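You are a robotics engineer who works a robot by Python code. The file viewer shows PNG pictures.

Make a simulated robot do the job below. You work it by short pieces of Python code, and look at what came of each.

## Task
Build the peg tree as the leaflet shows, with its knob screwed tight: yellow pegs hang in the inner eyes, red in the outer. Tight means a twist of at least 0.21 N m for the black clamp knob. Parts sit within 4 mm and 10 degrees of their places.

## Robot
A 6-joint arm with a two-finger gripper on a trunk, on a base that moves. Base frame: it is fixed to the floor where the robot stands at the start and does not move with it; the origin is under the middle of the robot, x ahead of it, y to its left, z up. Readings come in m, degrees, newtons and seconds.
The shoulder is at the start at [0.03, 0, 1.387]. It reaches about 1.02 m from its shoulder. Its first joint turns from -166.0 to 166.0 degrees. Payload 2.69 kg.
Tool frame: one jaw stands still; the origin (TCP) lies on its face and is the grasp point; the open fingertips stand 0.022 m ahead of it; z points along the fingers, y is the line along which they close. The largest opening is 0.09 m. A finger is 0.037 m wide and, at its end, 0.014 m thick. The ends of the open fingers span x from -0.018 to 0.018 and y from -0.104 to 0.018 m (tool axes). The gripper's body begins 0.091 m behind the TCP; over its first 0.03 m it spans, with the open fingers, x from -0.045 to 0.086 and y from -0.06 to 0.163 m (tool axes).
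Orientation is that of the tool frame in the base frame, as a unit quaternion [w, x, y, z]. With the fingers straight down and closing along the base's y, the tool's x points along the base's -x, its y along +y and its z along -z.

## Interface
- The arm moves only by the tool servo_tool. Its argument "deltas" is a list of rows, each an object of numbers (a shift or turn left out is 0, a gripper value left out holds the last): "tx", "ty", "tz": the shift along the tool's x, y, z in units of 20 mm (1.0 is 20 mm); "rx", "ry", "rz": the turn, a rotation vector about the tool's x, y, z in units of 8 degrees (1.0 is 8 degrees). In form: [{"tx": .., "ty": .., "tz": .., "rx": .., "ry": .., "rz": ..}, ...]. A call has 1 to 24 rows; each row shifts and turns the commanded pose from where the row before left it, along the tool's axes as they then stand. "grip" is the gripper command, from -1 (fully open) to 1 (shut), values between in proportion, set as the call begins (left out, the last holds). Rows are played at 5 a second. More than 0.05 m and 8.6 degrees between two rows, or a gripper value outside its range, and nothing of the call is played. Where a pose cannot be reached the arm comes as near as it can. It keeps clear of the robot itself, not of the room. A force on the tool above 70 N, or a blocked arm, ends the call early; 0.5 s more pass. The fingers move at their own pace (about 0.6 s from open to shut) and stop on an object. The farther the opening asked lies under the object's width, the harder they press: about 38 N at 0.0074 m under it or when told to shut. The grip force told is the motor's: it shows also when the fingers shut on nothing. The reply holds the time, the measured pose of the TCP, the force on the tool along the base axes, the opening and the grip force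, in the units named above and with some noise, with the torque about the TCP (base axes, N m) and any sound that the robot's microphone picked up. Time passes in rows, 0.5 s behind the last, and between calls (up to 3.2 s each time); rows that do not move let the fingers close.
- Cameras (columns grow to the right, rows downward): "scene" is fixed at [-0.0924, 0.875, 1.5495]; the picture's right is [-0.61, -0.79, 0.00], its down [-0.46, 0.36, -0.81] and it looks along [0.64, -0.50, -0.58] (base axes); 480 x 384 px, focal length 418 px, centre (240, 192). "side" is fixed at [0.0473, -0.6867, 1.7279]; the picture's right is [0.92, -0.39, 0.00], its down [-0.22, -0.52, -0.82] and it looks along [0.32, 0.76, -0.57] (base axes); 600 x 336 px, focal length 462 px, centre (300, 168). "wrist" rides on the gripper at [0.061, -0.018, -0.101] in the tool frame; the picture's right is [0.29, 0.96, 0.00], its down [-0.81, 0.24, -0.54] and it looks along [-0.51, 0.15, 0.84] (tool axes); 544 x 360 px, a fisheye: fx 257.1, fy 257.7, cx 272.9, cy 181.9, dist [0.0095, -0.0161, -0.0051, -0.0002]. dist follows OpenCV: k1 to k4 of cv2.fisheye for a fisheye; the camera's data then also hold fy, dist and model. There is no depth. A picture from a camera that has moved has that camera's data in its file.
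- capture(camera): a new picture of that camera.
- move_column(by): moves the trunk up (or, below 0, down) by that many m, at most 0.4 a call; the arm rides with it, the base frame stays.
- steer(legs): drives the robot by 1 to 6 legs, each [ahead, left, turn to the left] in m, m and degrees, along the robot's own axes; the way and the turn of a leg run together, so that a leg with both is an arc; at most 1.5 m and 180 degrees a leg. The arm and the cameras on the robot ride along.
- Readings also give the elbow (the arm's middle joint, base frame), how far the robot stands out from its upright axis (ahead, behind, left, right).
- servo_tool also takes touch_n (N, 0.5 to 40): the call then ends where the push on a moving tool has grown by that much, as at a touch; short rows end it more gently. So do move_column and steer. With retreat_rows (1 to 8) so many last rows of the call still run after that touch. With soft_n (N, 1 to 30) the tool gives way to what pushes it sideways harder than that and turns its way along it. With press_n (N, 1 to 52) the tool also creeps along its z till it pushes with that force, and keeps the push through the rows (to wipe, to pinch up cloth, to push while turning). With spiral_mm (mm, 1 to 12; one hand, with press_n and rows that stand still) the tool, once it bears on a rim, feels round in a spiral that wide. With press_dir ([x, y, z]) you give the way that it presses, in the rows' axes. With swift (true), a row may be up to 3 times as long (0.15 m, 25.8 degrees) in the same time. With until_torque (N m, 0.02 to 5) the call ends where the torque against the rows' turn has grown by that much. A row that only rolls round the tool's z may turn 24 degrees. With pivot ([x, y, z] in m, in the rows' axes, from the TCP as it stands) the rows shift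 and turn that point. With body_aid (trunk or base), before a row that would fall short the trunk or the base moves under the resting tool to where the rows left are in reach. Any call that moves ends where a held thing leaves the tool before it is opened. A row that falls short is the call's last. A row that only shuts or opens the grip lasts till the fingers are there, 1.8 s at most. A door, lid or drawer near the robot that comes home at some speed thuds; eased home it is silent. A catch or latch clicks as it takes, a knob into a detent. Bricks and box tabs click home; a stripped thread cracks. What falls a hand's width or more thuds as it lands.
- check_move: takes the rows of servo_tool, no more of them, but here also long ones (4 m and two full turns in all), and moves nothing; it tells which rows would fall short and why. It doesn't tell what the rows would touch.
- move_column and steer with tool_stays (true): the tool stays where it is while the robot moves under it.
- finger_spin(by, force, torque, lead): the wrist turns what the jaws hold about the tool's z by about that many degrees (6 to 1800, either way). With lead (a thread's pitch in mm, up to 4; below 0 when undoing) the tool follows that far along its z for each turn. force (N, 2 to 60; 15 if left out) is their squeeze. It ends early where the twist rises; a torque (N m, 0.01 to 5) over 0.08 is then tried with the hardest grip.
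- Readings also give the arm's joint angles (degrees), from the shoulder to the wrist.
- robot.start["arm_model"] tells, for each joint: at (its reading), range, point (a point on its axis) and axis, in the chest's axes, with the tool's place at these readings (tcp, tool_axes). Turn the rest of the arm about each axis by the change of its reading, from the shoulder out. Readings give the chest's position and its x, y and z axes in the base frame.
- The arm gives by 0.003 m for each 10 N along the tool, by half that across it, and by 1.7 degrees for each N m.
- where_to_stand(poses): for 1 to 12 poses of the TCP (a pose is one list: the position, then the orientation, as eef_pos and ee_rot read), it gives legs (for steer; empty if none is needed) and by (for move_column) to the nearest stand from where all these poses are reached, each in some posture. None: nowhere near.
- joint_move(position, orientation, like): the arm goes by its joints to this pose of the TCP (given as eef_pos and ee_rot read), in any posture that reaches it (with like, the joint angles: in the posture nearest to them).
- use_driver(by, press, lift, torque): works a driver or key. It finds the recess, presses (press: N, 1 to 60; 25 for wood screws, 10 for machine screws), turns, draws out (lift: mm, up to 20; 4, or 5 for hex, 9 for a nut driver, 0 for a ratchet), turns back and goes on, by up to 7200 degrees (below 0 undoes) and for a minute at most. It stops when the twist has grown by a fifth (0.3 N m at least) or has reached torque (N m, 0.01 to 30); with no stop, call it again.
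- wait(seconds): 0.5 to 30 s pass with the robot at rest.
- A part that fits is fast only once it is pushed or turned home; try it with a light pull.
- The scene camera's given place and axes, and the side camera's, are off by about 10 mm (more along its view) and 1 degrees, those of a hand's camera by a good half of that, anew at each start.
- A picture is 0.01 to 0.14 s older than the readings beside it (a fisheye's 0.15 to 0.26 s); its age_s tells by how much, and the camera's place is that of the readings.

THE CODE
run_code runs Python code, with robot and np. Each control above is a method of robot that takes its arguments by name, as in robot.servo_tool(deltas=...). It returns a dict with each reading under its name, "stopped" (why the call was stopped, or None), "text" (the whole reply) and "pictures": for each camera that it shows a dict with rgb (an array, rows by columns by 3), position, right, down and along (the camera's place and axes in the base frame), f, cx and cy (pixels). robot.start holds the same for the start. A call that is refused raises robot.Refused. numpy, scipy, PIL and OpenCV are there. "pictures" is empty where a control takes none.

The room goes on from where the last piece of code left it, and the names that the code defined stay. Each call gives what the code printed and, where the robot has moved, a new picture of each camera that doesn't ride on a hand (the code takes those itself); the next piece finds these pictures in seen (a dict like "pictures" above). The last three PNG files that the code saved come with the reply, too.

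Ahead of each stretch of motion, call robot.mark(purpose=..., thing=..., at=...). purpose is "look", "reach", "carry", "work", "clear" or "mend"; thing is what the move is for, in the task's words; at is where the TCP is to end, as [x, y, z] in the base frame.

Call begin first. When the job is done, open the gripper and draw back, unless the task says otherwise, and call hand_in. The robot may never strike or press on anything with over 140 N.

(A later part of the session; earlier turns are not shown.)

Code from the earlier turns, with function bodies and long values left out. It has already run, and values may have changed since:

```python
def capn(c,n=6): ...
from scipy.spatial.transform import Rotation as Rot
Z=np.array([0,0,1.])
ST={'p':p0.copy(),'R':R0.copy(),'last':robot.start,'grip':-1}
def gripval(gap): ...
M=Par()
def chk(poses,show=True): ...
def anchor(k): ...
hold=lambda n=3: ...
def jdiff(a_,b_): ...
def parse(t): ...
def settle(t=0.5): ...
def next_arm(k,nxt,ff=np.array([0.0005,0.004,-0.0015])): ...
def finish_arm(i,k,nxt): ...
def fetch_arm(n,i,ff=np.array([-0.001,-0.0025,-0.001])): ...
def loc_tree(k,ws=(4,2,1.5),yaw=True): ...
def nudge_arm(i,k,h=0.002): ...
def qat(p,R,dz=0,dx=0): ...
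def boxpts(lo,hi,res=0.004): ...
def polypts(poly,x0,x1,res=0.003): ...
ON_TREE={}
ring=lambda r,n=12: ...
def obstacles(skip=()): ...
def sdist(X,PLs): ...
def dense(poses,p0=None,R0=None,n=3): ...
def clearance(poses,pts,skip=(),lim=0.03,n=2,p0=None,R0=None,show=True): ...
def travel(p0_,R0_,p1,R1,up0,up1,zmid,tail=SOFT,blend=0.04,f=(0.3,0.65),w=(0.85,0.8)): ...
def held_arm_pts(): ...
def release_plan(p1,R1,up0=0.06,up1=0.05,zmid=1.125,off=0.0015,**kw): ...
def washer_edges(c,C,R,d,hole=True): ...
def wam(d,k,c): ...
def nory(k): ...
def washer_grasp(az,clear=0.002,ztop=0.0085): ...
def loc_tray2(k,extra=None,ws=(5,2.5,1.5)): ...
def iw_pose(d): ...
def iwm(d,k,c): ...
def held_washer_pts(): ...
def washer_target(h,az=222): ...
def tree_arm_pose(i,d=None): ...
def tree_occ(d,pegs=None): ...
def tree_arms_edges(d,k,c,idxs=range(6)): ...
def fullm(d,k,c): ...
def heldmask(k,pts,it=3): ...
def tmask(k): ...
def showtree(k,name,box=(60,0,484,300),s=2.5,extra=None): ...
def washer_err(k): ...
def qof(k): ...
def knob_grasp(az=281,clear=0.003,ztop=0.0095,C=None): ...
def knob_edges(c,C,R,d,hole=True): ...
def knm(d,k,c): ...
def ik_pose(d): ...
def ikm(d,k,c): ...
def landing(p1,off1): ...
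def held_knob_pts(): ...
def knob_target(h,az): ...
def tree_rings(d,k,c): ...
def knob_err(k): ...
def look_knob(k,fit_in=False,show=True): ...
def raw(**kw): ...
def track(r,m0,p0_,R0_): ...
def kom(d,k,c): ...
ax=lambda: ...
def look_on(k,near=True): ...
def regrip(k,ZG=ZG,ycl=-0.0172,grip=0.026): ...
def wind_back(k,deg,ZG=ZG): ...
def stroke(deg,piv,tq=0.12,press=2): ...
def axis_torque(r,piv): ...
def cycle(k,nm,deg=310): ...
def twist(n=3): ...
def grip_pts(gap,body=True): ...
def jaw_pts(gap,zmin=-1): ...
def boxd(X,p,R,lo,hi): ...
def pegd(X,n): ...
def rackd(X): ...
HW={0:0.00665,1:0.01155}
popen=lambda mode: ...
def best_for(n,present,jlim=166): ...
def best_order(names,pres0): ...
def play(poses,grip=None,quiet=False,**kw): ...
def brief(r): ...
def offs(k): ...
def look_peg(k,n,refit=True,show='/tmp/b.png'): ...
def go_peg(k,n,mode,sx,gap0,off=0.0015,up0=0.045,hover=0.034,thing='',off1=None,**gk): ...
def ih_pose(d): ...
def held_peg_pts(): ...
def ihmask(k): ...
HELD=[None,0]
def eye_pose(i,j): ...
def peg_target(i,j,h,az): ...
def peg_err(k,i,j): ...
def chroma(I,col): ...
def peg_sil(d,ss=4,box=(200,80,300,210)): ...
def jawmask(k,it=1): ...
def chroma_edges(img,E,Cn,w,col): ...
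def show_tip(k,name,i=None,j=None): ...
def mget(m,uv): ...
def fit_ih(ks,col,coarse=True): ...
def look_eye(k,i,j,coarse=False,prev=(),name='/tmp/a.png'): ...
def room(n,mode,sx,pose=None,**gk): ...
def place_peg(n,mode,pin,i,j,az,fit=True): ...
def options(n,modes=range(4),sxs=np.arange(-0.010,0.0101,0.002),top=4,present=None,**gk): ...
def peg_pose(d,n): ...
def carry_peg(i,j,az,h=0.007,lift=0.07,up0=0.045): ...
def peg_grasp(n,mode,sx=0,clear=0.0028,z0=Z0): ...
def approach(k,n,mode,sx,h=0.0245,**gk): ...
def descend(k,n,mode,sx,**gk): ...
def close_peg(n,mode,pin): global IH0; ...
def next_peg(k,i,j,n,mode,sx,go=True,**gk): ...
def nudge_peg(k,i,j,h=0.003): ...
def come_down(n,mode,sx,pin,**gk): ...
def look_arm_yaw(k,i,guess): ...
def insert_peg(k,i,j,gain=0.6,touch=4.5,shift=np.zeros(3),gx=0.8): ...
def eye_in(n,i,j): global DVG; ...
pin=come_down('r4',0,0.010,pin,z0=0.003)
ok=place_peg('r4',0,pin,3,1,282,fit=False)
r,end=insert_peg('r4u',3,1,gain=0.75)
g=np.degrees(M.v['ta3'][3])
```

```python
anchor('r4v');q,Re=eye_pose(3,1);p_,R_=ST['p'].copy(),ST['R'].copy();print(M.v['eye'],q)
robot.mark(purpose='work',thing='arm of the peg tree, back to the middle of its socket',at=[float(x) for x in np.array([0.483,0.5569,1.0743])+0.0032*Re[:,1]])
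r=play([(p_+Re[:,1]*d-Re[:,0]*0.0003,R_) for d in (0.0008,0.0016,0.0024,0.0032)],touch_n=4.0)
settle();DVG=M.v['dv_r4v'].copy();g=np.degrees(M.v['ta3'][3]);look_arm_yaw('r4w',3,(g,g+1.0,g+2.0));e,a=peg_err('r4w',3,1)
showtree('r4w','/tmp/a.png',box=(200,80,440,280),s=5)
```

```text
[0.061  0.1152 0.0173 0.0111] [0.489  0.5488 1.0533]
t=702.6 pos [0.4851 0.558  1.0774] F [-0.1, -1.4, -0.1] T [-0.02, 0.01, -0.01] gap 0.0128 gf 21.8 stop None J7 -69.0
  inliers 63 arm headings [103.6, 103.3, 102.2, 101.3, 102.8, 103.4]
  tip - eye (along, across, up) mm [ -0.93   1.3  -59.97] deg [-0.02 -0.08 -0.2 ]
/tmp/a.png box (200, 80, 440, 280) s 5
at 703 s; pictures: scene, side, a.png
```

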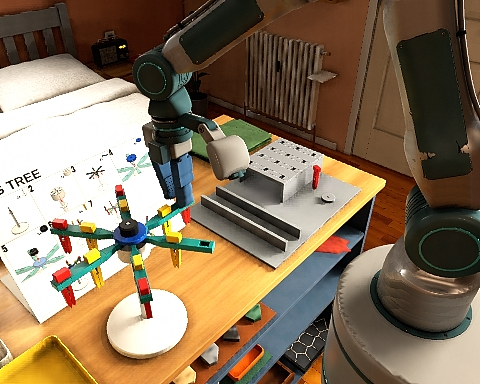

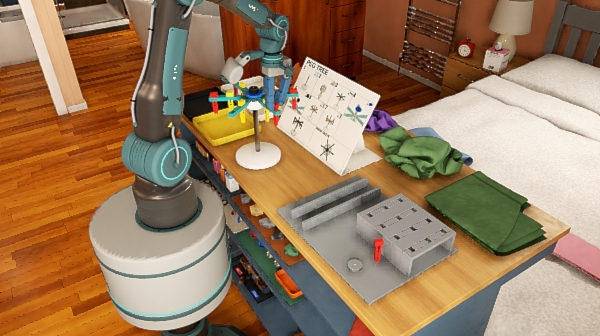

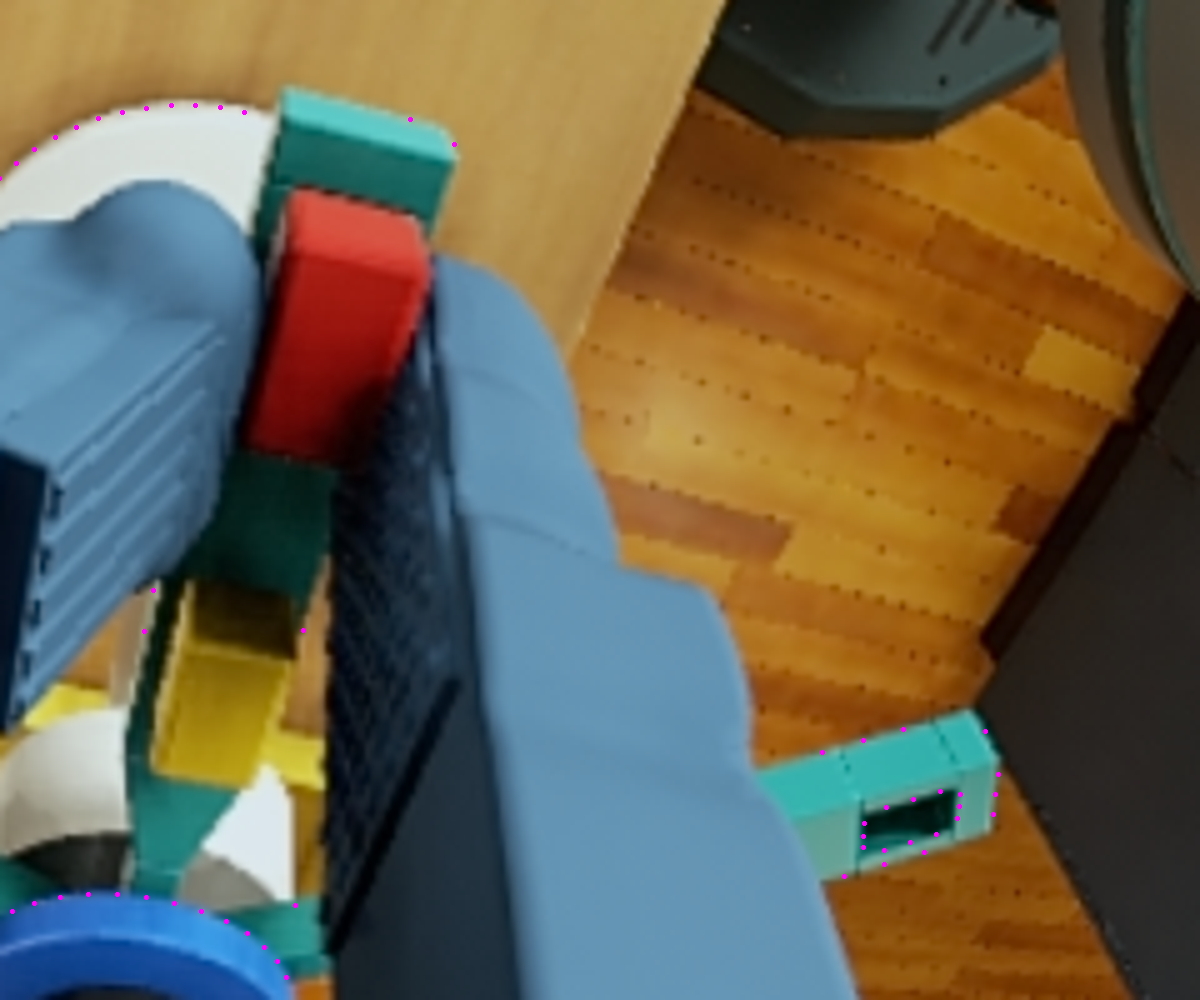

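```python
anchor('r4w');q,Re=eye_pose(3,1);p_,R_=ST['p'].copy(),ST['R'].copy()
r=play([(p_+Re[:,1]*d+Re[:,0]*0.0003,R_) for d in (0.0007,0.0014,0.002)],touch_n=4.0)
settle();DVG=M.v['dv_r4w'].copy();g=np.degrees(M.v['ta3'][3]);look_arm_yaw('r4x',3,(g,g+0.7,g+1.4));e,a=peg_err('r4x',3,1)
showtree('r4x','/tmp/a.png',box=(200,80,440,280),s=5)
```

```text
t=703.9 pos [0.4868 0.559  1.0762] F [-0.1, -0.2, 0.4] T [-0.02, 0.03, 0.0] gap 0.0128 gf 21.9 stop None J7 -69.7
  inliers 60 arm headings [103.7, 103.5, 102.3, 102.3, 103.0, 103.6]
  tip - eye (along, across, up) mm [ -0.44   0.81 -60.27] deg [ 0.03 -0.1  -1.09]
/tmp/a.png box (200, 80, 440, 280) s 5
at 704 s; pictures: scene, side, a.png
```

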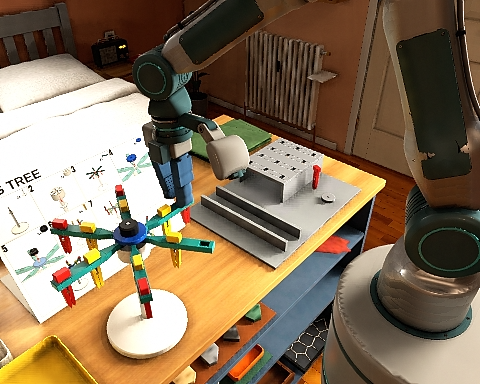

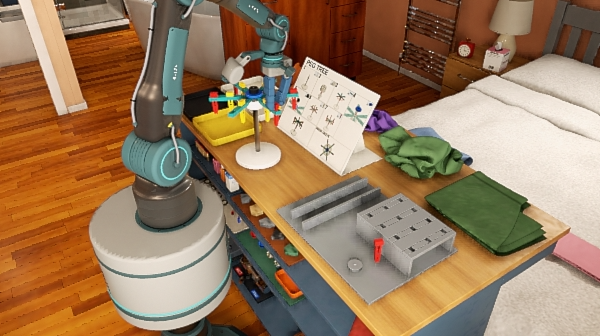

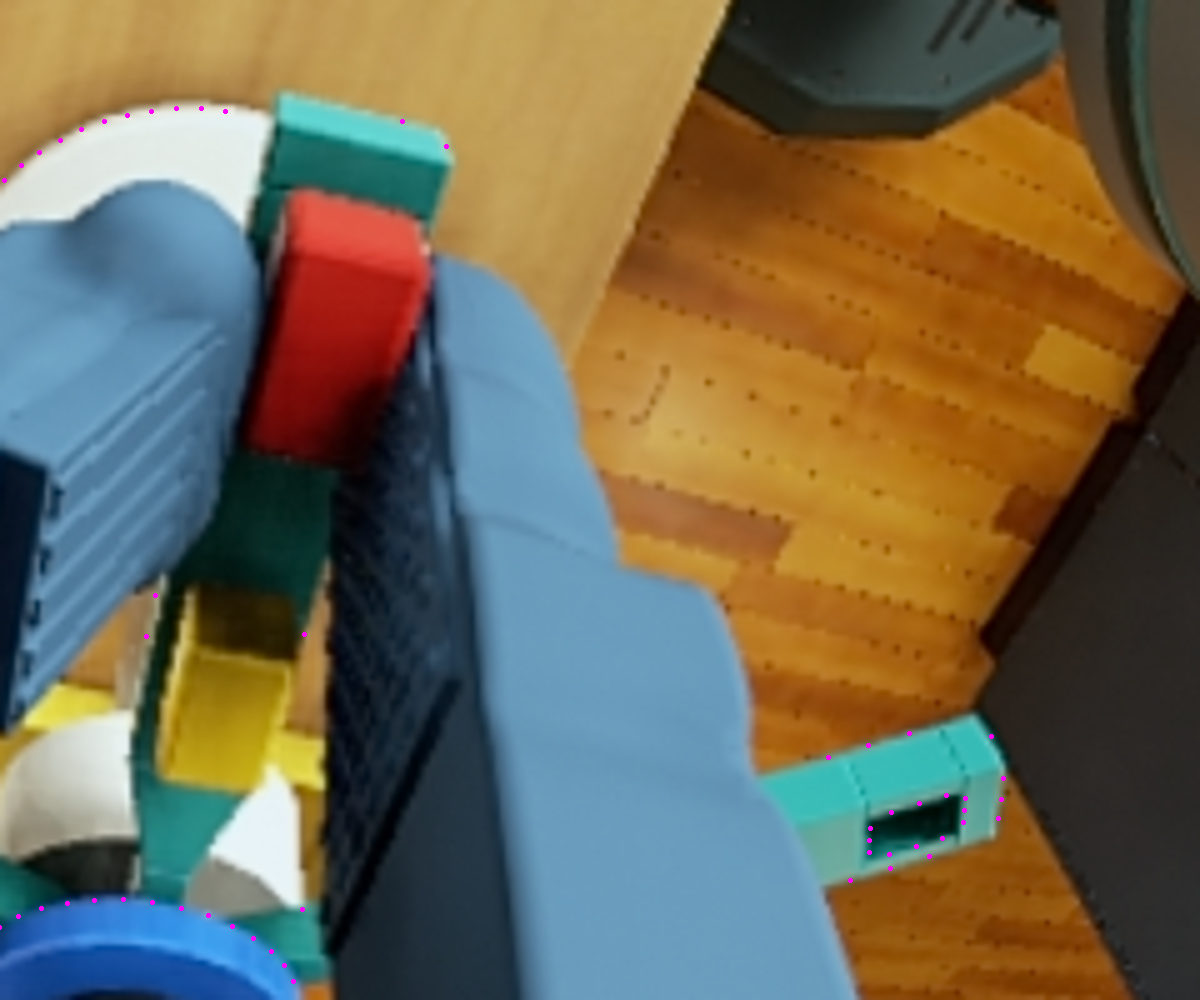

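```python
pin=next_peg('r4x',3,1,'r3',2,-0.005);print(pin)
```

```text
clear: r3 9.2@15
t=711.1 pos [0.5815 0.0557 0.9241] F [-0.3, -0.3, 0.2] T [0.02, 0.03, 0.0] gap 0.0199 gf 0.0 stop None J7 -16.1
  loc r3p n 111 inl 96 dv [-0.5 -1.6  0.4 -1.3 -0.8  5. ]
   vis-chain mm [  8.75  -6.63 -23.  ] deg [ 0.41 -0.61  0.48]  vis-aim [ 2.98 -1.34  4.31]
   r3 moved [-0.06  0.03 -1.79] n 23
   head top in tool [-5.6 -7.7 35.6] yaw -2.1
/tmp/b.png box (110, 20, 430, 300) s 3
   room r3 2 -5 [('rack', 8.9)]
t=714.2 pos [0.5826 0.0542 0.8911] F [0.1, -0.3, -0.8] T [-0.02, 0.0, -0.03] gap 0.0199 gf 0.1 stop None J7 -14.2
  loc r3d n 103 inl 99 dv [ 0.1 -1.3 -1.4 -1.   0.3  4.6]
   vis-chain mm [  8.94  -6.77 -23.94] deg [ 0.08 -0.68  0.61]  vis-aim [-0.17 -0.39 -0.95]
   head top in tool [-5.1 -8.   1.1] yaw -0.1
/tmp/b.png box (110, 20, 430, 300) s 3
[-0.0051 -0.008   0.0011]
at 715 s; pictures: scene, side, b.png
```

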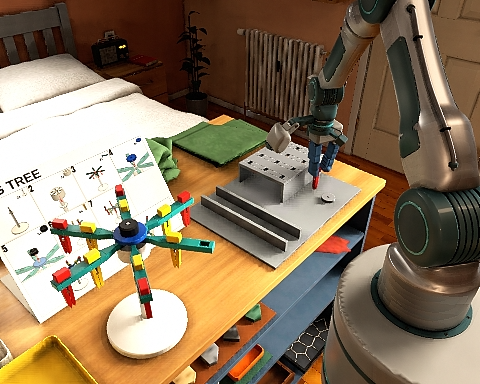

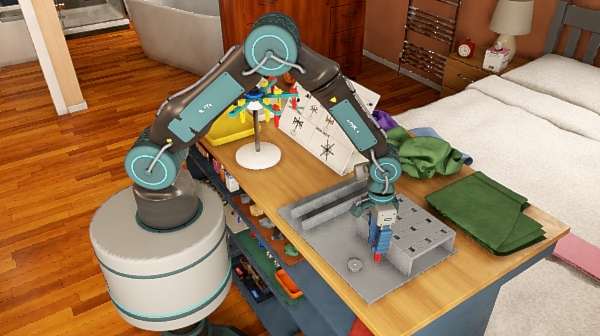

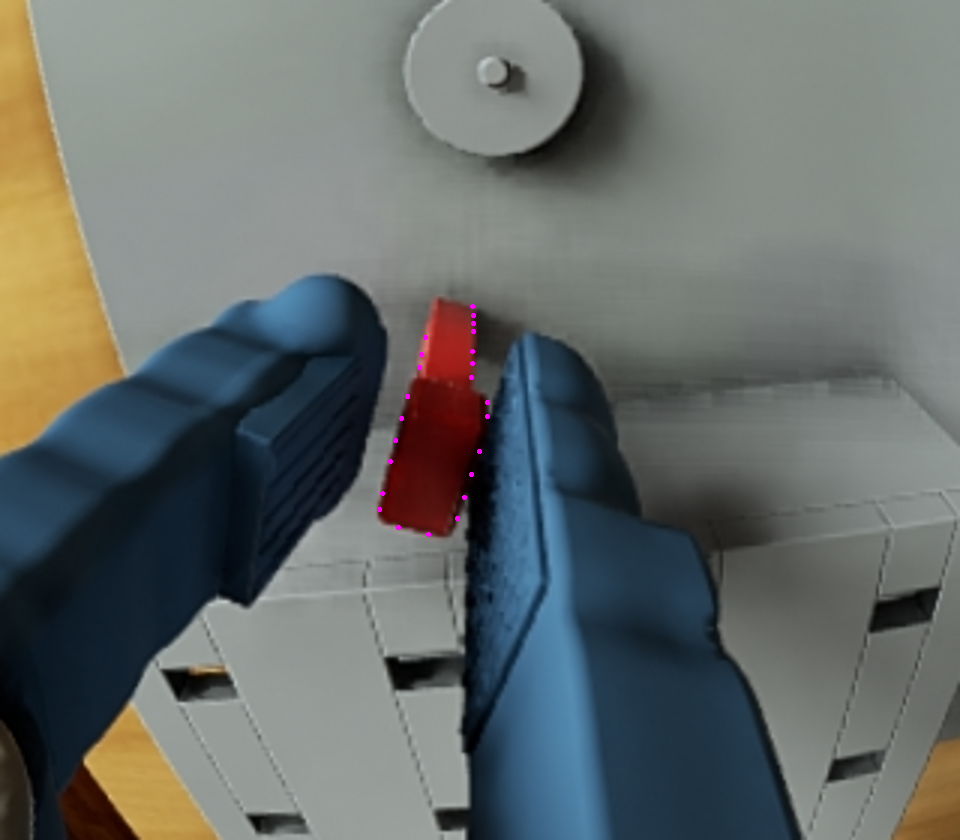

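```python
ok=place_peg('r3',2,pin,2,1,222);print(ok)
```

```text
t=716.1 pos [0.5822 0.0541 0.891 ] F [-0.8, -0.4, -0.5] T [0.02, -0.01, -0.04] gap 0.0128 gf 22.7 stop None J7 -14.3
   > mean force: [0.09, -0.02, -0.02]
  loc r3g n 84 inl 76 dv [ 0.3 -1.4 -1.3 -0.7  0.4  3.9]
   vis-chain mm [  8.29  -6.89 -23.83] deg [ 0.23 -0.57  0.59]  vis-aim [-0.65 -0.12  0.11]
  in hand [-5.36 -5.92  1.17  1.72  0.03  0.11] n [26] rms 0.73 tip [-5.32 -8.33 81.32]
  clear: tarm2 3.8@23, rack 9.3@0
  rows 25 ff [3.6 2.5 3.2]
t=722.8 pos [0.3579 0.5893 1.1433] F [0.2, 0.9, 0.4] T [0.0, 0.0, 0.02] gap 0.0128 gf 22.7 stop None J7 2.4
  in hand [-5.45 -5.9   1.09  1.45 -0.07 -0.12] n [32] rms 0.53 tip [-5.55 -7.93 81.25]
  n 84 yaw 100.79 vis-read [-1.6  1.2 -1.5] vis-aim [3.2 2.9 2.1]
  tip - eye (along, across, up) mm [-0.6   0.63  5.75] deg [-0.19  0.66  0.48]
  tip - eye (along, across, up) mm [-0.6   0.63  5.75] deg [-0.19  0.66  0.48]
t=726.4 pos [0.3563 0.589  1.1044] F [1.7, 2.9, -0.1] T [0.14, -0.1, 0.01] gap 0.0128 gf 22.1 stop stopped in row 13: the force on the tool changed by as much as was ask J7 2.1
  inliers 77 arm headings [102.6, 102.4, 102.2, 101.1, 101.9, 102.5]
  tip - eye (along, across, up) mm [ -1.75  -0.82 -34.41] deg [0.   1.34 0.14]
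  aim -57.8
/tmp/a.png box (20, 0, 524, 260) s 2.2
False
at 727 s; pictures: scene, side, c.png, a.png
```

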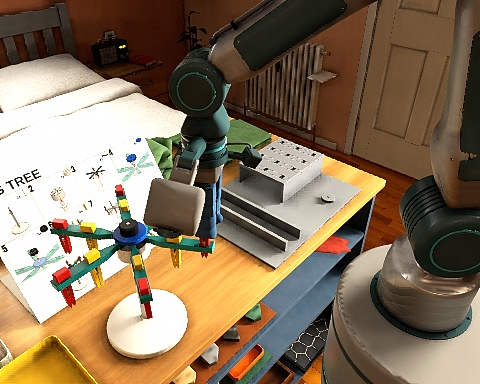

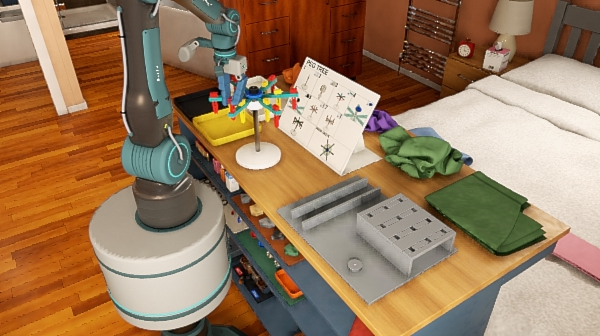

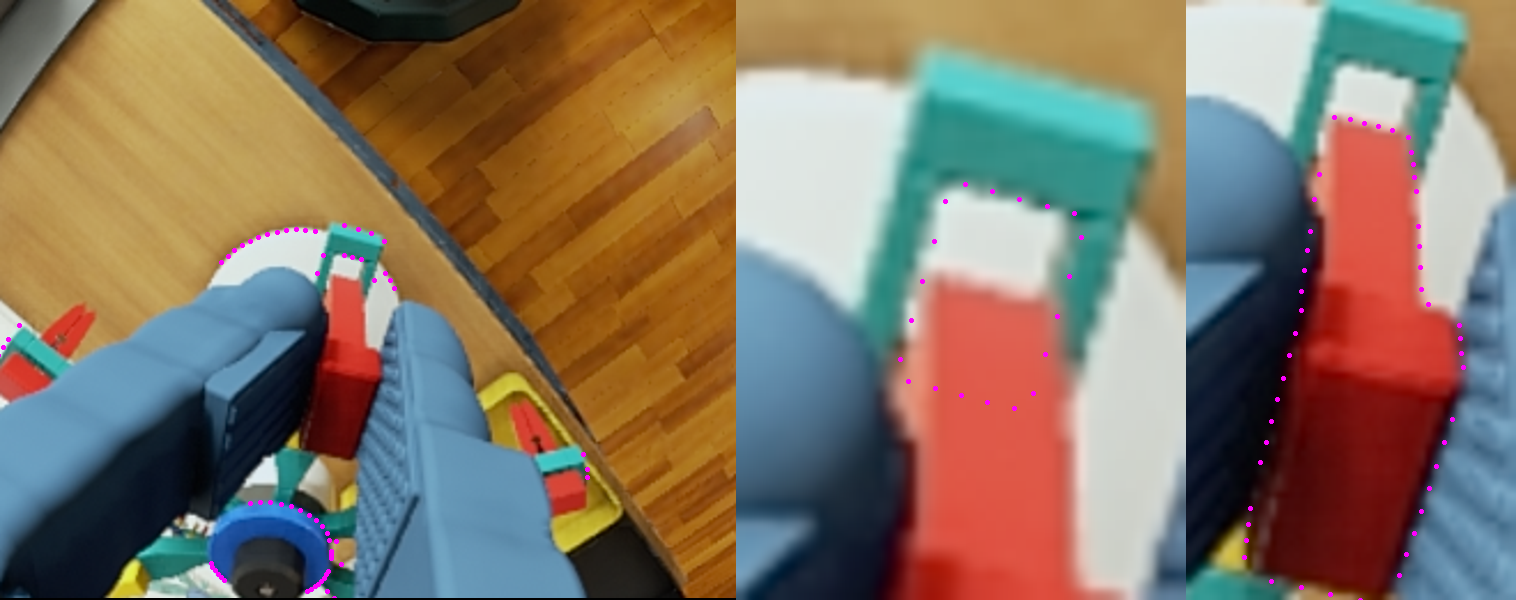

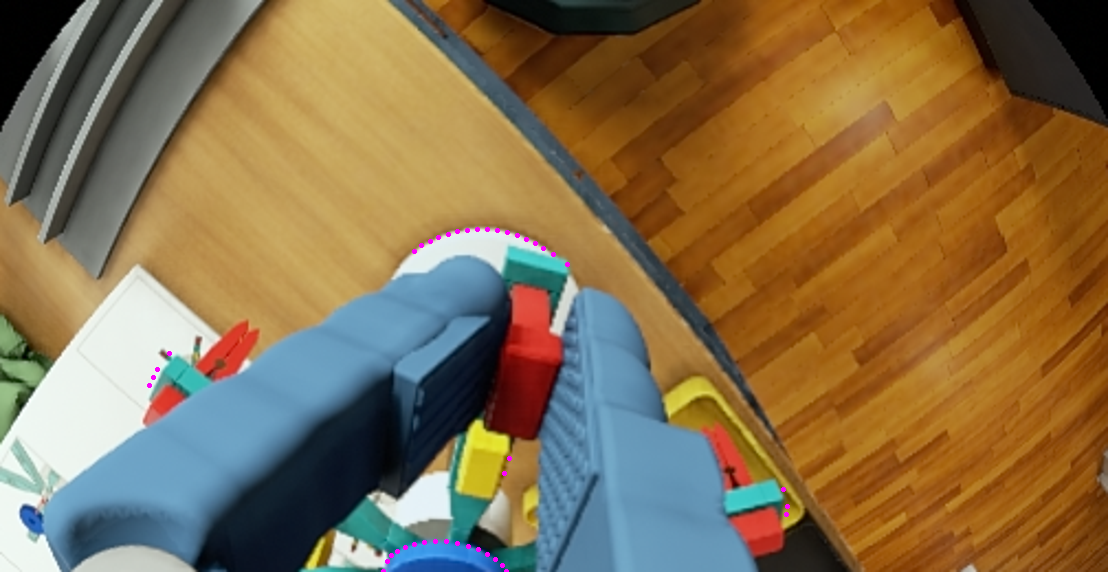

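```python
robot.mark(purpose='carry',thing='red peg into the outer eye',at=[0.357,0.590,1.081])
d=np.array([1.7,2.6,0]);d/=np.linalg.norm(d)
r,end=insert_peg('r3v',2,1,gain=0,gx=0,shift=d*0.0010)
settle();DVG=M.v['dv_r3v'].copy();g=np.degrees(M.v['ta2'][3]);look_arm_yaw('r3w',2,(g-1.3,g,g+1.3));e,a=peg_err('r3w',2,1);print('aim',end*1000)
showtree('r3w','/tmp/a.png',box=(20,0,524,260),s=2.2)
```

```text
tip - eye (along, across, up) mm [ -1.75  -0.82 -34.41] deg [0.   1.34 0.14]
t=728.4 pos [0.357  0.5903 1.0822] F [3.5, 1.8, 0.3] T [0.02, -0.13, -0.01] gap 0.0128 gf 22.4 stop None J7 1.8
  inliers 61 arm headings [102.7, 102.4, 102.2, 101.2, 101.9, 102.5]
  tip - eye (along, across, up) mm [ -2.06  -1.02 -55.96] deg [-0.2   1.06  0.14]
aim -57.78838005279107
/tmp/a.png box (20, 0, 524, 260) s 2.2
at 729 s; pictures: scene, side, a.png
```

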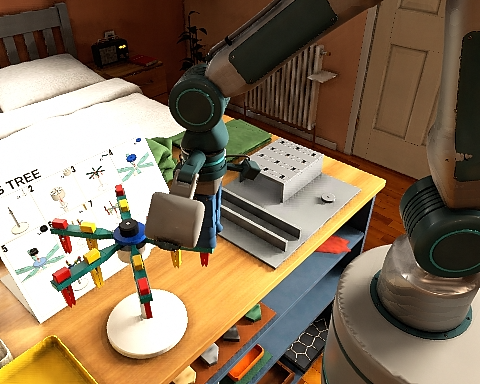

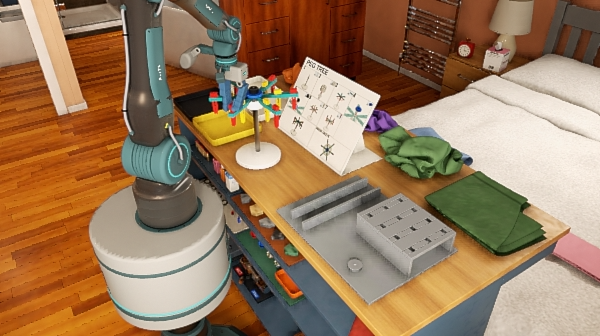

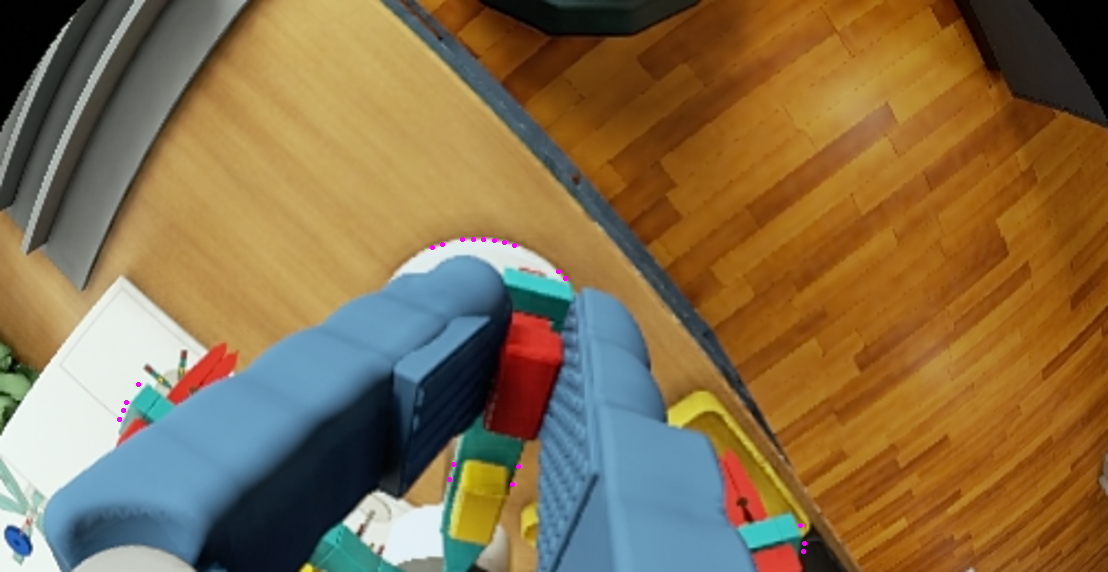

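```python
ON_TREE[2,1]=HELD[0];g0=popen(HELD[1])+0.002
anchor('r3w');pt,Rt=ST['p'].copy(),ST['R'].copy()
o_=pt+0.0015*Rt[:,1]+0.0005*Z+np.array([0.743,0.669,0])*0.0004
a_=hold(1)+hold(1)+[(o_,Rt),(o_+0.008*Z,Rt),(o_+0.022*Z,Rt),(o_+0.042*Z,Rt)]
p1=pt+np.array([-0.045,-0.055,0.19])
u=np.array([0.14,0.32,0.52,0.72,0.88,0.97,1.0]);s0=o_+0.042*Z
b_=[(np.r_[s0[:2]+(p1-s0)[:2]*x*x,s0[2]+(p1-s0)[2]*x],Rt) for x in u]
res=clearance(b_,grip_pts(0.09),p0=s0,R0=Rt,lim=0.03);ok=chk(a_+b_,False);print(ok,res)
if ok:
    robot.mark(purpose='clear',thing='red peg in its eye, and the finished peg tree',at=[float(x) for x in np.array([0.357,0.5903,1.0822])+p1-pt])
    r=play(a_,grip=gripval(g0))
    if not r['stopped']:
        r=play(b_,grip=-1.0);settle()
```

```text
clear: 
True {'tarm2': (np.float64(0.05596792986511767), 0), 'tarm3': (np.float64(0.07376779440053394), 0), 'tarm4': (np.float64(0.0919859548276874), 0), 'tarm5': (np.float64(0.13081737339052657), 0), 'tarm0': (np.float64(0.10807904562901277), 0), 'tarm1': (np.float64(0.08429042684360188), 0), 'hub': (np.float64(0.0908562011200107), 0), 'stud': (np.float64(0.09182212694631886), 0), 'ty2': (np.float64(0.11063788006449227), 0), 'ty1': (np.float64(0.12590178810598907), 0), 'ty3': (np.float64(0.04338295763292077), 0), 'ty6': (np.float64(0.16339566834822328), 0), 'ty5': (np.float64(0.06098036147180874), 0), 'ty4': (np.float64(0.08712632468417936), 0), 'tr1': (np.float64(0.21707320383148598), 0), 'tr5': (np.float64(0.15782949007834168), 0), 'tr2': (np.float64(0.08712632468417925), 0), 'tr6': (np.float64(0.13005924352877674), 0), 'tr4': (np.float64(0.06098036147180852), 0), 'tr3': (np.float64(0.04296886805010769), 0)}
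t=731.7 pos [0.3569 0.592  1.1227] F [0.1, 0.1, 0.1] T [-0.01, 0.05, 0.0] gap 0.0198 gf 0.1 stop None J7 2.3
t=733.6 pos [0.3114 0.537  1.2736] F [0.7, 0.3, 0.9] T [-0.04, -0.01, 0.0] gap 0.0897 gf 0.0 stop None J7 2.5
at 734 s; pictures: scene, side
```

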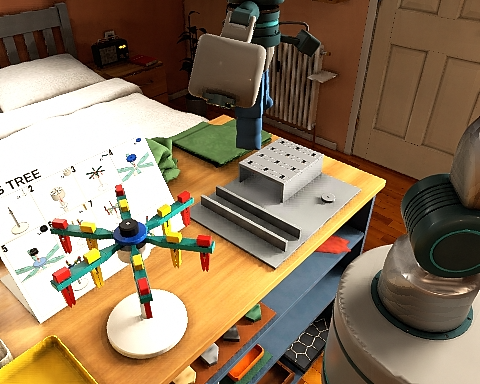

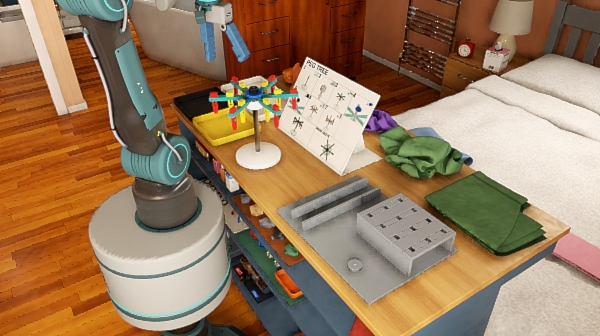

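```python
from PIL import Image
import cv2
def big(p,box,s,name):
    a=np.clip(p['rgb'],0,255).astype(np.uint8)[box[1]:box[3],box[0]:box[2]]
    Image.fromarray(cv2.resize(a,None,fx=s,fy=s,interpolation=cv2.INTER_CUBIC)).save(name)
FS=capn('scene',8);FD=capn('side',8);FW=capn('wrist',8)
big(FS,(35,170,235,365),5.5,'/tmp/a.png');big(FD,(195,60,315,175),9,'/tmp/b.png');big(FW,(120,90,440,360),4,'/tmp/c.png')
```

```text
at 734 s; pictures: a.png, b.png, c.png
```

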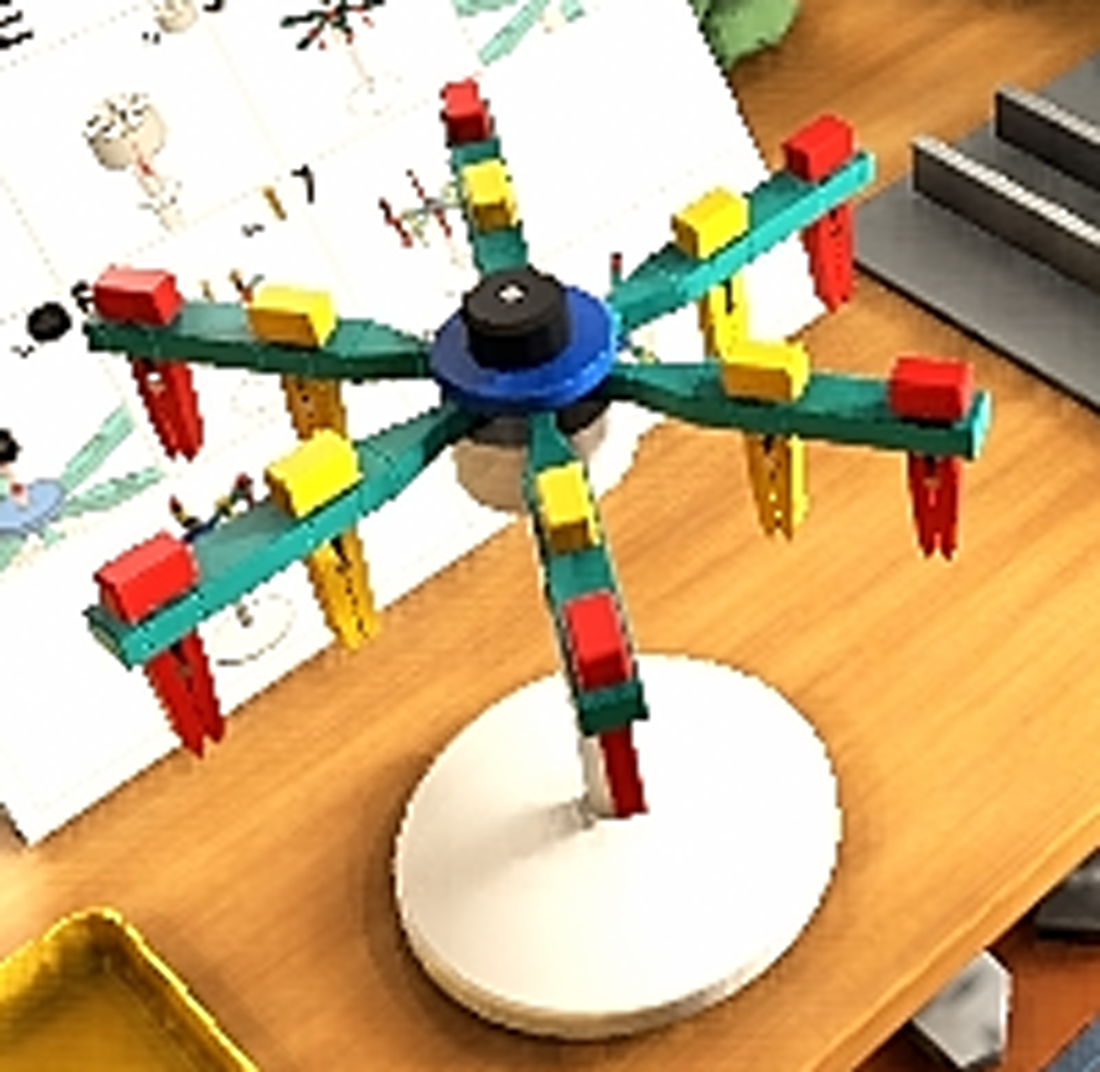

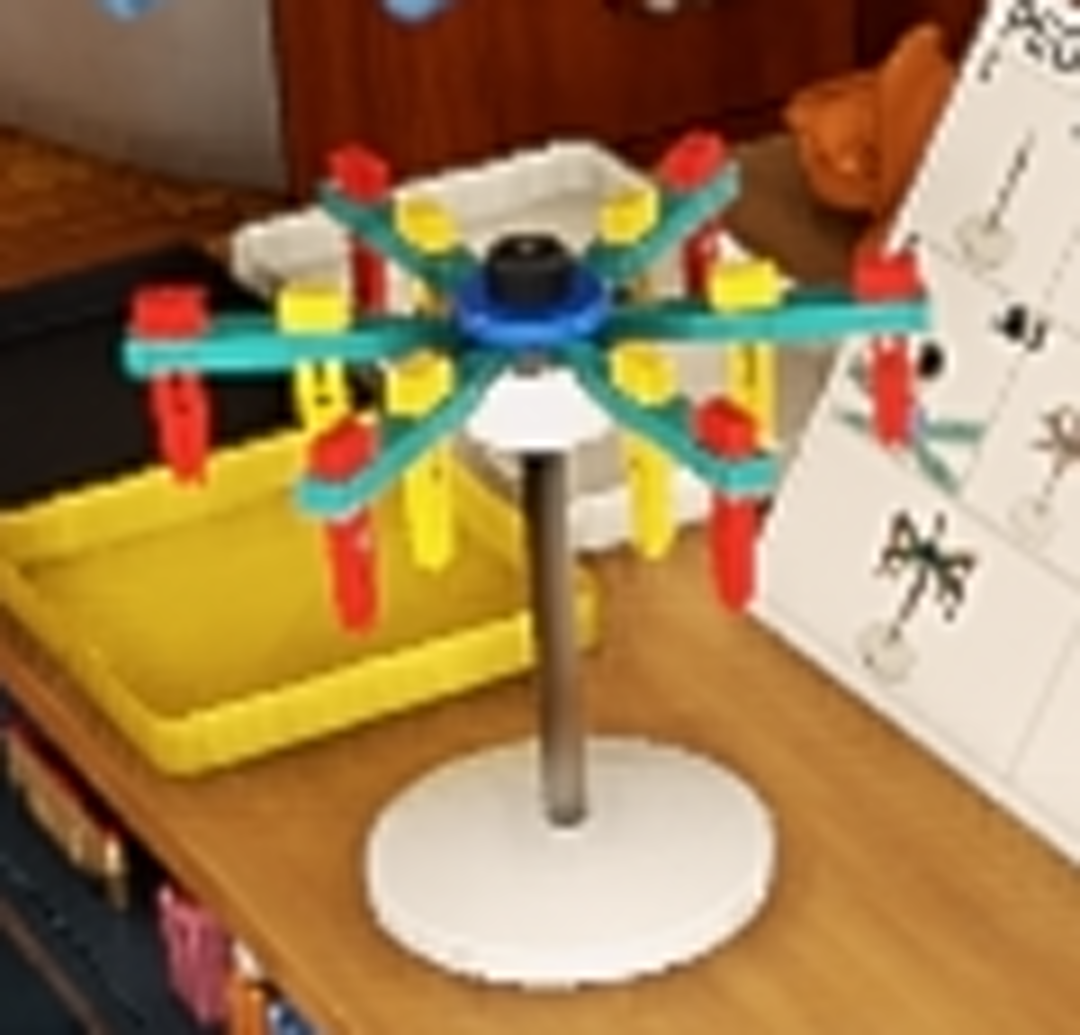

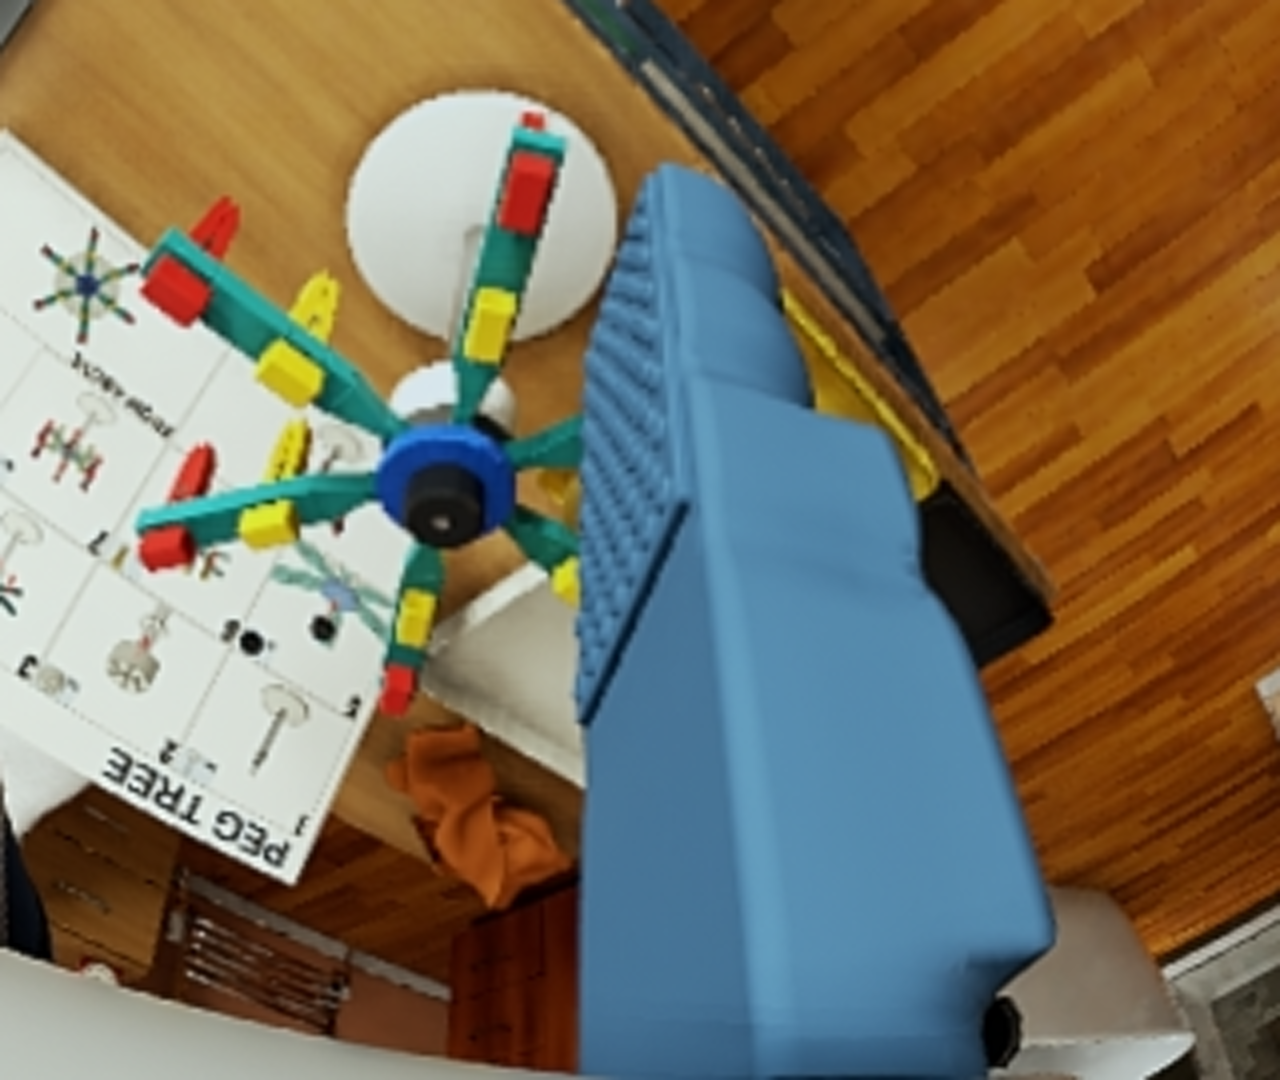

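```python
from scipy.optimize import least_squares
from scipy.spatial import ConvexHull
from scipy import ndimage as ndi
print(M.v['pg'],HW)
def pj(p,X,x):
    R=np.array([p['right'],p['down'],p['along']],float);Y=(X-np.array(p['position'])-x[:3])@R.T@Rot.from_rotvec(x[3:]).as_matrix().T
    return np.c_[p['cx']+p['f']*Y[:,0]/Y[:,2],p['cy']+p['f']*Y[:,1]/Y[:,2]]
def headbox(i,j,dz=0):
    q,Re=eye_pose(i,j);return np.array([q+Re@[a*max(HW),b*min(HW),c+dz] for a in(-1,1) for b in(-1,1) for c in(0,0.013)])
def cen(uv):
    h=uv[ConvexHull(uv).vertices];x,y=h.T;x1,y1=np.roll(h,-1,0).T;cr=x*y1-x1*y;A=cr.sum()/2;return np.array([((x+x1)*cr).sum(),((y+y1)*cr).sum()])/(6*A),abs(A)
im=FS['rgb'];R_,G_,B_=im[...,0],im[...,1],im[...,2]
red=(R_>90)&(G_<0.5*R_)&(B_<0.5*R_)&(np.abs(G_-B_)<32);yel=(R_>130)&(G_>0.66*R_)&(G_<1.08*R_)&(B_<0.28*R_)
seeds={(5,1):(135,295),(5,0):(292,315),(0,1):(147,578),(0,0):(315,472),(1,1):(597,640),(1,0):(565,505),(2,1):(930,388),(2,0):(768,370),(3,1):(820,148),(3,0):(710,222),(4,1):(466,112),(4,0):(488,195)}
obs={}
for (i,j),s in seeds.items():
    c=np.array([35+s[0]/5.5-0.5,170+s[1]/5.5-0.5]);m=(red if j else yel).copy()
    uv=pj(FS,headbox(i,j),np.zeros(6));uv=uv-cen(uv)[0]+c;mk=np.zeros(m.shape,np.uint8);cv2.fillConvexPoly(mk,np.round(uv[ConvexHull(uv).vertices]).astype(np.int32),1)
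    m&=ndi.binary_dilation(mk,iterations=2);L,n=ndi.label(m);l=np.argmax(np.bincount(L[L>0]));yy,xx=np.nonzero(L==l);obs[i,j]=(np.array([xx.mean(),yy.mean()]),len(xx))
f=lambda x:np.r_[np.concatenate([cen(pj(FS,headbox(*k),x))[0]-obs[k][0] for k in obs])/0.4,x[:3]/0.015,x[3:]/0.02]
x=least_squares(f,np.zeros(6),loss='soft_l1').x
for k in obs:
    c,A=cen(pj(FS,headbox(*k),x));c4=cen(pj(FS,headbox(*k,dz=0.004),x))[0]
    print(k,'resid px',np.round(obs[k][0]-c,2),'area',obs[k][1],round(A),' (4 mm too high would be',np.round(c4-c,1),')')
a=cv2.resize(np.clip(im,0,255).astype(np.uint8)[170:320,35:235],None,fx=6,fy=6,interpolation=cv2.INTER_CUBIC)
for i,j in obs:
    q,Re=eye_pose(i,j);uv=(pj(FS,headbox(i,j),x)-[35,170]+0.5)*6;cv2.polylines(a,[np.round(uv[ConvexHull(uv).vertices]).astype(np.int32)],True,(0,0,255),1)
    t=(pj(FS,(q-0.0672*Re[:,2])[None],x)[0]-[35,170]+0.5)*6;cv2.circle(a,tuple(int(v) for v in t),4,(0,0,255),-1)
Image.fromarray(a).save('/tmp/a.png')
```

```text
[0.0231 0.0133 0.013  0.0802] {0: 0.00665, 1: 0.01155}
(5, 1) resid px [44.44  0.42] area 125 657  (4 mm too high would be [-0.2 -0.7] )
(5, 0) resid px [ 4.4  -4.51] area 71 675  (4 mm too high would be [-0.2 -0.7] )
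(0, 1) resid px [ 0.22 -0.93] area 185 990  (4 mm too high would be [-0.3 -0.7] )
(0, 0) resid px [24.45  4.23] area 82 945  (4 mm too high would be [-0.3 -0.7] )
(1, 1) resid px [7.44 1.08] area 88 196  (4 mm too high would be [-0.3 -0.9] )
(1, 0) resid px [  0.14 -18.84] area 52 179  (4 mm too high would be [-0.3 -0.9] )
(2, 1) resid px [-0.11  6.64] area 127 759  (4 mm too high would be [-0.2 -0.7] )
(2, 0) resid px [-22.37  -0.43] area 71 738  (4 mm too high would be [-0.2 -0.7] )
(3, 1) resid px [-56.57  21.57] area 185 794  (4 mm too high would be [-0.2 -0.7] )
(3, 0) resid px [-14.4   -0.89] area 78 828  (4 mm too high would be [-0.2 -0.7] )
(4, 1) resid px [-0.39 24.49] area 88 135  (4 mm too high would be [-0.2 -0.8] )
(4, 0) resid px [-3.56 -5.82] area 51 147  (4 mm too high would be [-0.2 -0.8] )
at 734 s; pictures: a.png
```

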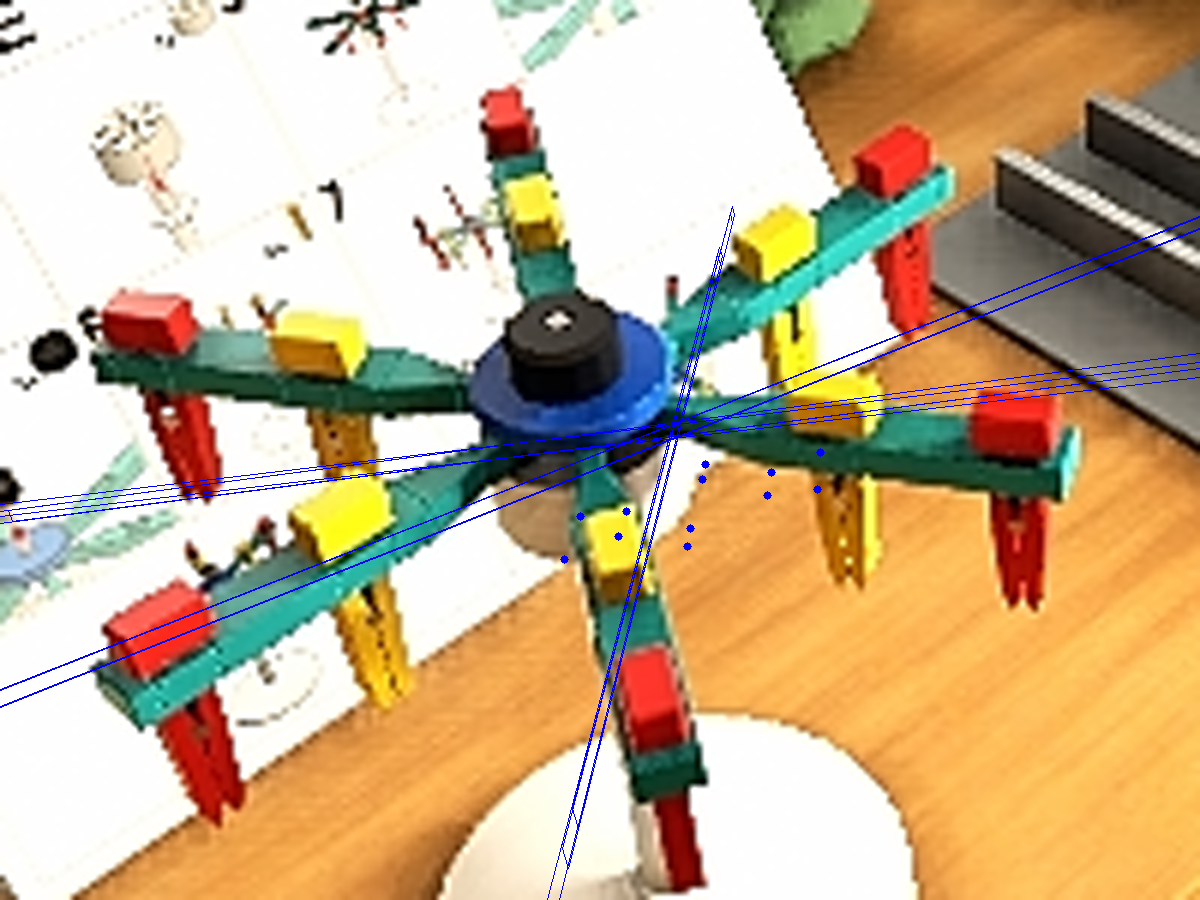

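```python
def headbox(i,j,dz=0):
    q,Re=eye_pose(i,j);return np.array([q+Re@[a*0.01155,b*0.00665,c+dz] for a in(-1,1) for b in(-1,1) for c in(0,0.013)])
obs={}
for (i,j),s in seeds.items():
    c=np.array([35+s[0]/5.5-0.5,170+s[1]/5.5-0.5]);m=(red if j else yel).copy()
    uv=pj(FS,headbox(i,j),np.zeros(6));uv=uv-cen(uv)[0]+c;mk=np.zeros(m.shape,np.uint8);cv2.fillConvexPoly(mk,np.round(uv[ConvexHull(uv).vertices]).astype(np.int32),1)
    m&=ndi.binary_dilation(mk,iterations=1);L,n=ndi.label(m);l=np.argmax(np.bincount(L[L>0]));yy,xx=np.nonzero(L==l);obs[i,j]=(np.array([xx.mean(),yy.mean()]),len(xx))
x=least_squares(f,np.zeros(6),loss='soft_l1').x;print(np.round(x,4))
for k in obs:
    c,A=cen(pj(FS,headbox(*k),x));c4=cen(pj(FS,headbox(*k,dz=0.004),x))[0]
    print(k,'resid px',np.round(obs[k][0]-c,2),'area',obs[k][1],round(A),' (4 mm too high would be',np.round(c4-c,1),')')
a=cv2.resize(np.clip(im,0,255).astype(np.uint8)[170:320,35:235],None,fx=6,fy=6,interpolation=cv2.INTER_CUBIC)
for i,j in obs:
    q,Re=eye_pose(i,j);uv=(pj(FS,headbox(i,j),x)-[35,170]+0.5)*6;cv2.polylines(a,[np.round(uv[ConvexHull(uv).vertices]).astype(np.int32)],True,(0,0,255),1)
    t=(pj(FS,(q-0.0672*Re[:,2])[None],x)[0]-[35,170]+0.5)*6;cv2.circle(a,tuple(int(v) for v in t),4,(0,0,255),-1)
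Image.fromarray(a).save('/tmp/a.png')
```

```text
[-0.0085 -0.001   0.0098  0.0101 -0.005  -0.0074]
(5, 1) resid px [0.17 0.9 ] area 86 149  (4 mm too high would be [-0.6 -1.6] )
(5, 0) resid px [4.74 0.4 ] area 13 149  (4 mm too high would be [-0.5 -1.7] )
(0, 1) resid px [-1.39 -0.43] area 185 200  (4 mm too high would be [-0.6 -1.8] )
(0, 0) resid px [1.44 0.09] area 78 177  (4 mm too high would be [-0.5 -1.7] )
(1, 1) resid px [-0.11  0.74] area 141 153  (4 mm too high would be [-0.4 -1.7] )
(1, 0) resid px [-0.01 -1.13] area 54 132  (4 mm too high would be [-0.4 -1.7] )
(2, 1) resid px [0.33 1.66] area 127 151  (4 mm too high would be [-0.1 -1.7] )
(2, 0) resid px [-0.32 -1.03] area 71 151  (4 mm too high would be [-0.2 -1.7] )
(3, 1) resid px [-1.12  0.25] area 95 117  (4 mm too high would be [-0.2 -1.6] )
(3, 0) resid px [ 0.81 -0.17] area 63 128  (4 mm too high would be [-0.2 -1.6] )
(4, 1) resid px [-1.23 -0.12] area 58 81  (4 mm too high would be [-0.3 -1.6] )
(4, 0) resid px [-0.06 -1.36] area 20 90  (4 mm too high would be [-0.3 -1.6] )
at 734 s; pictures: a.png
```

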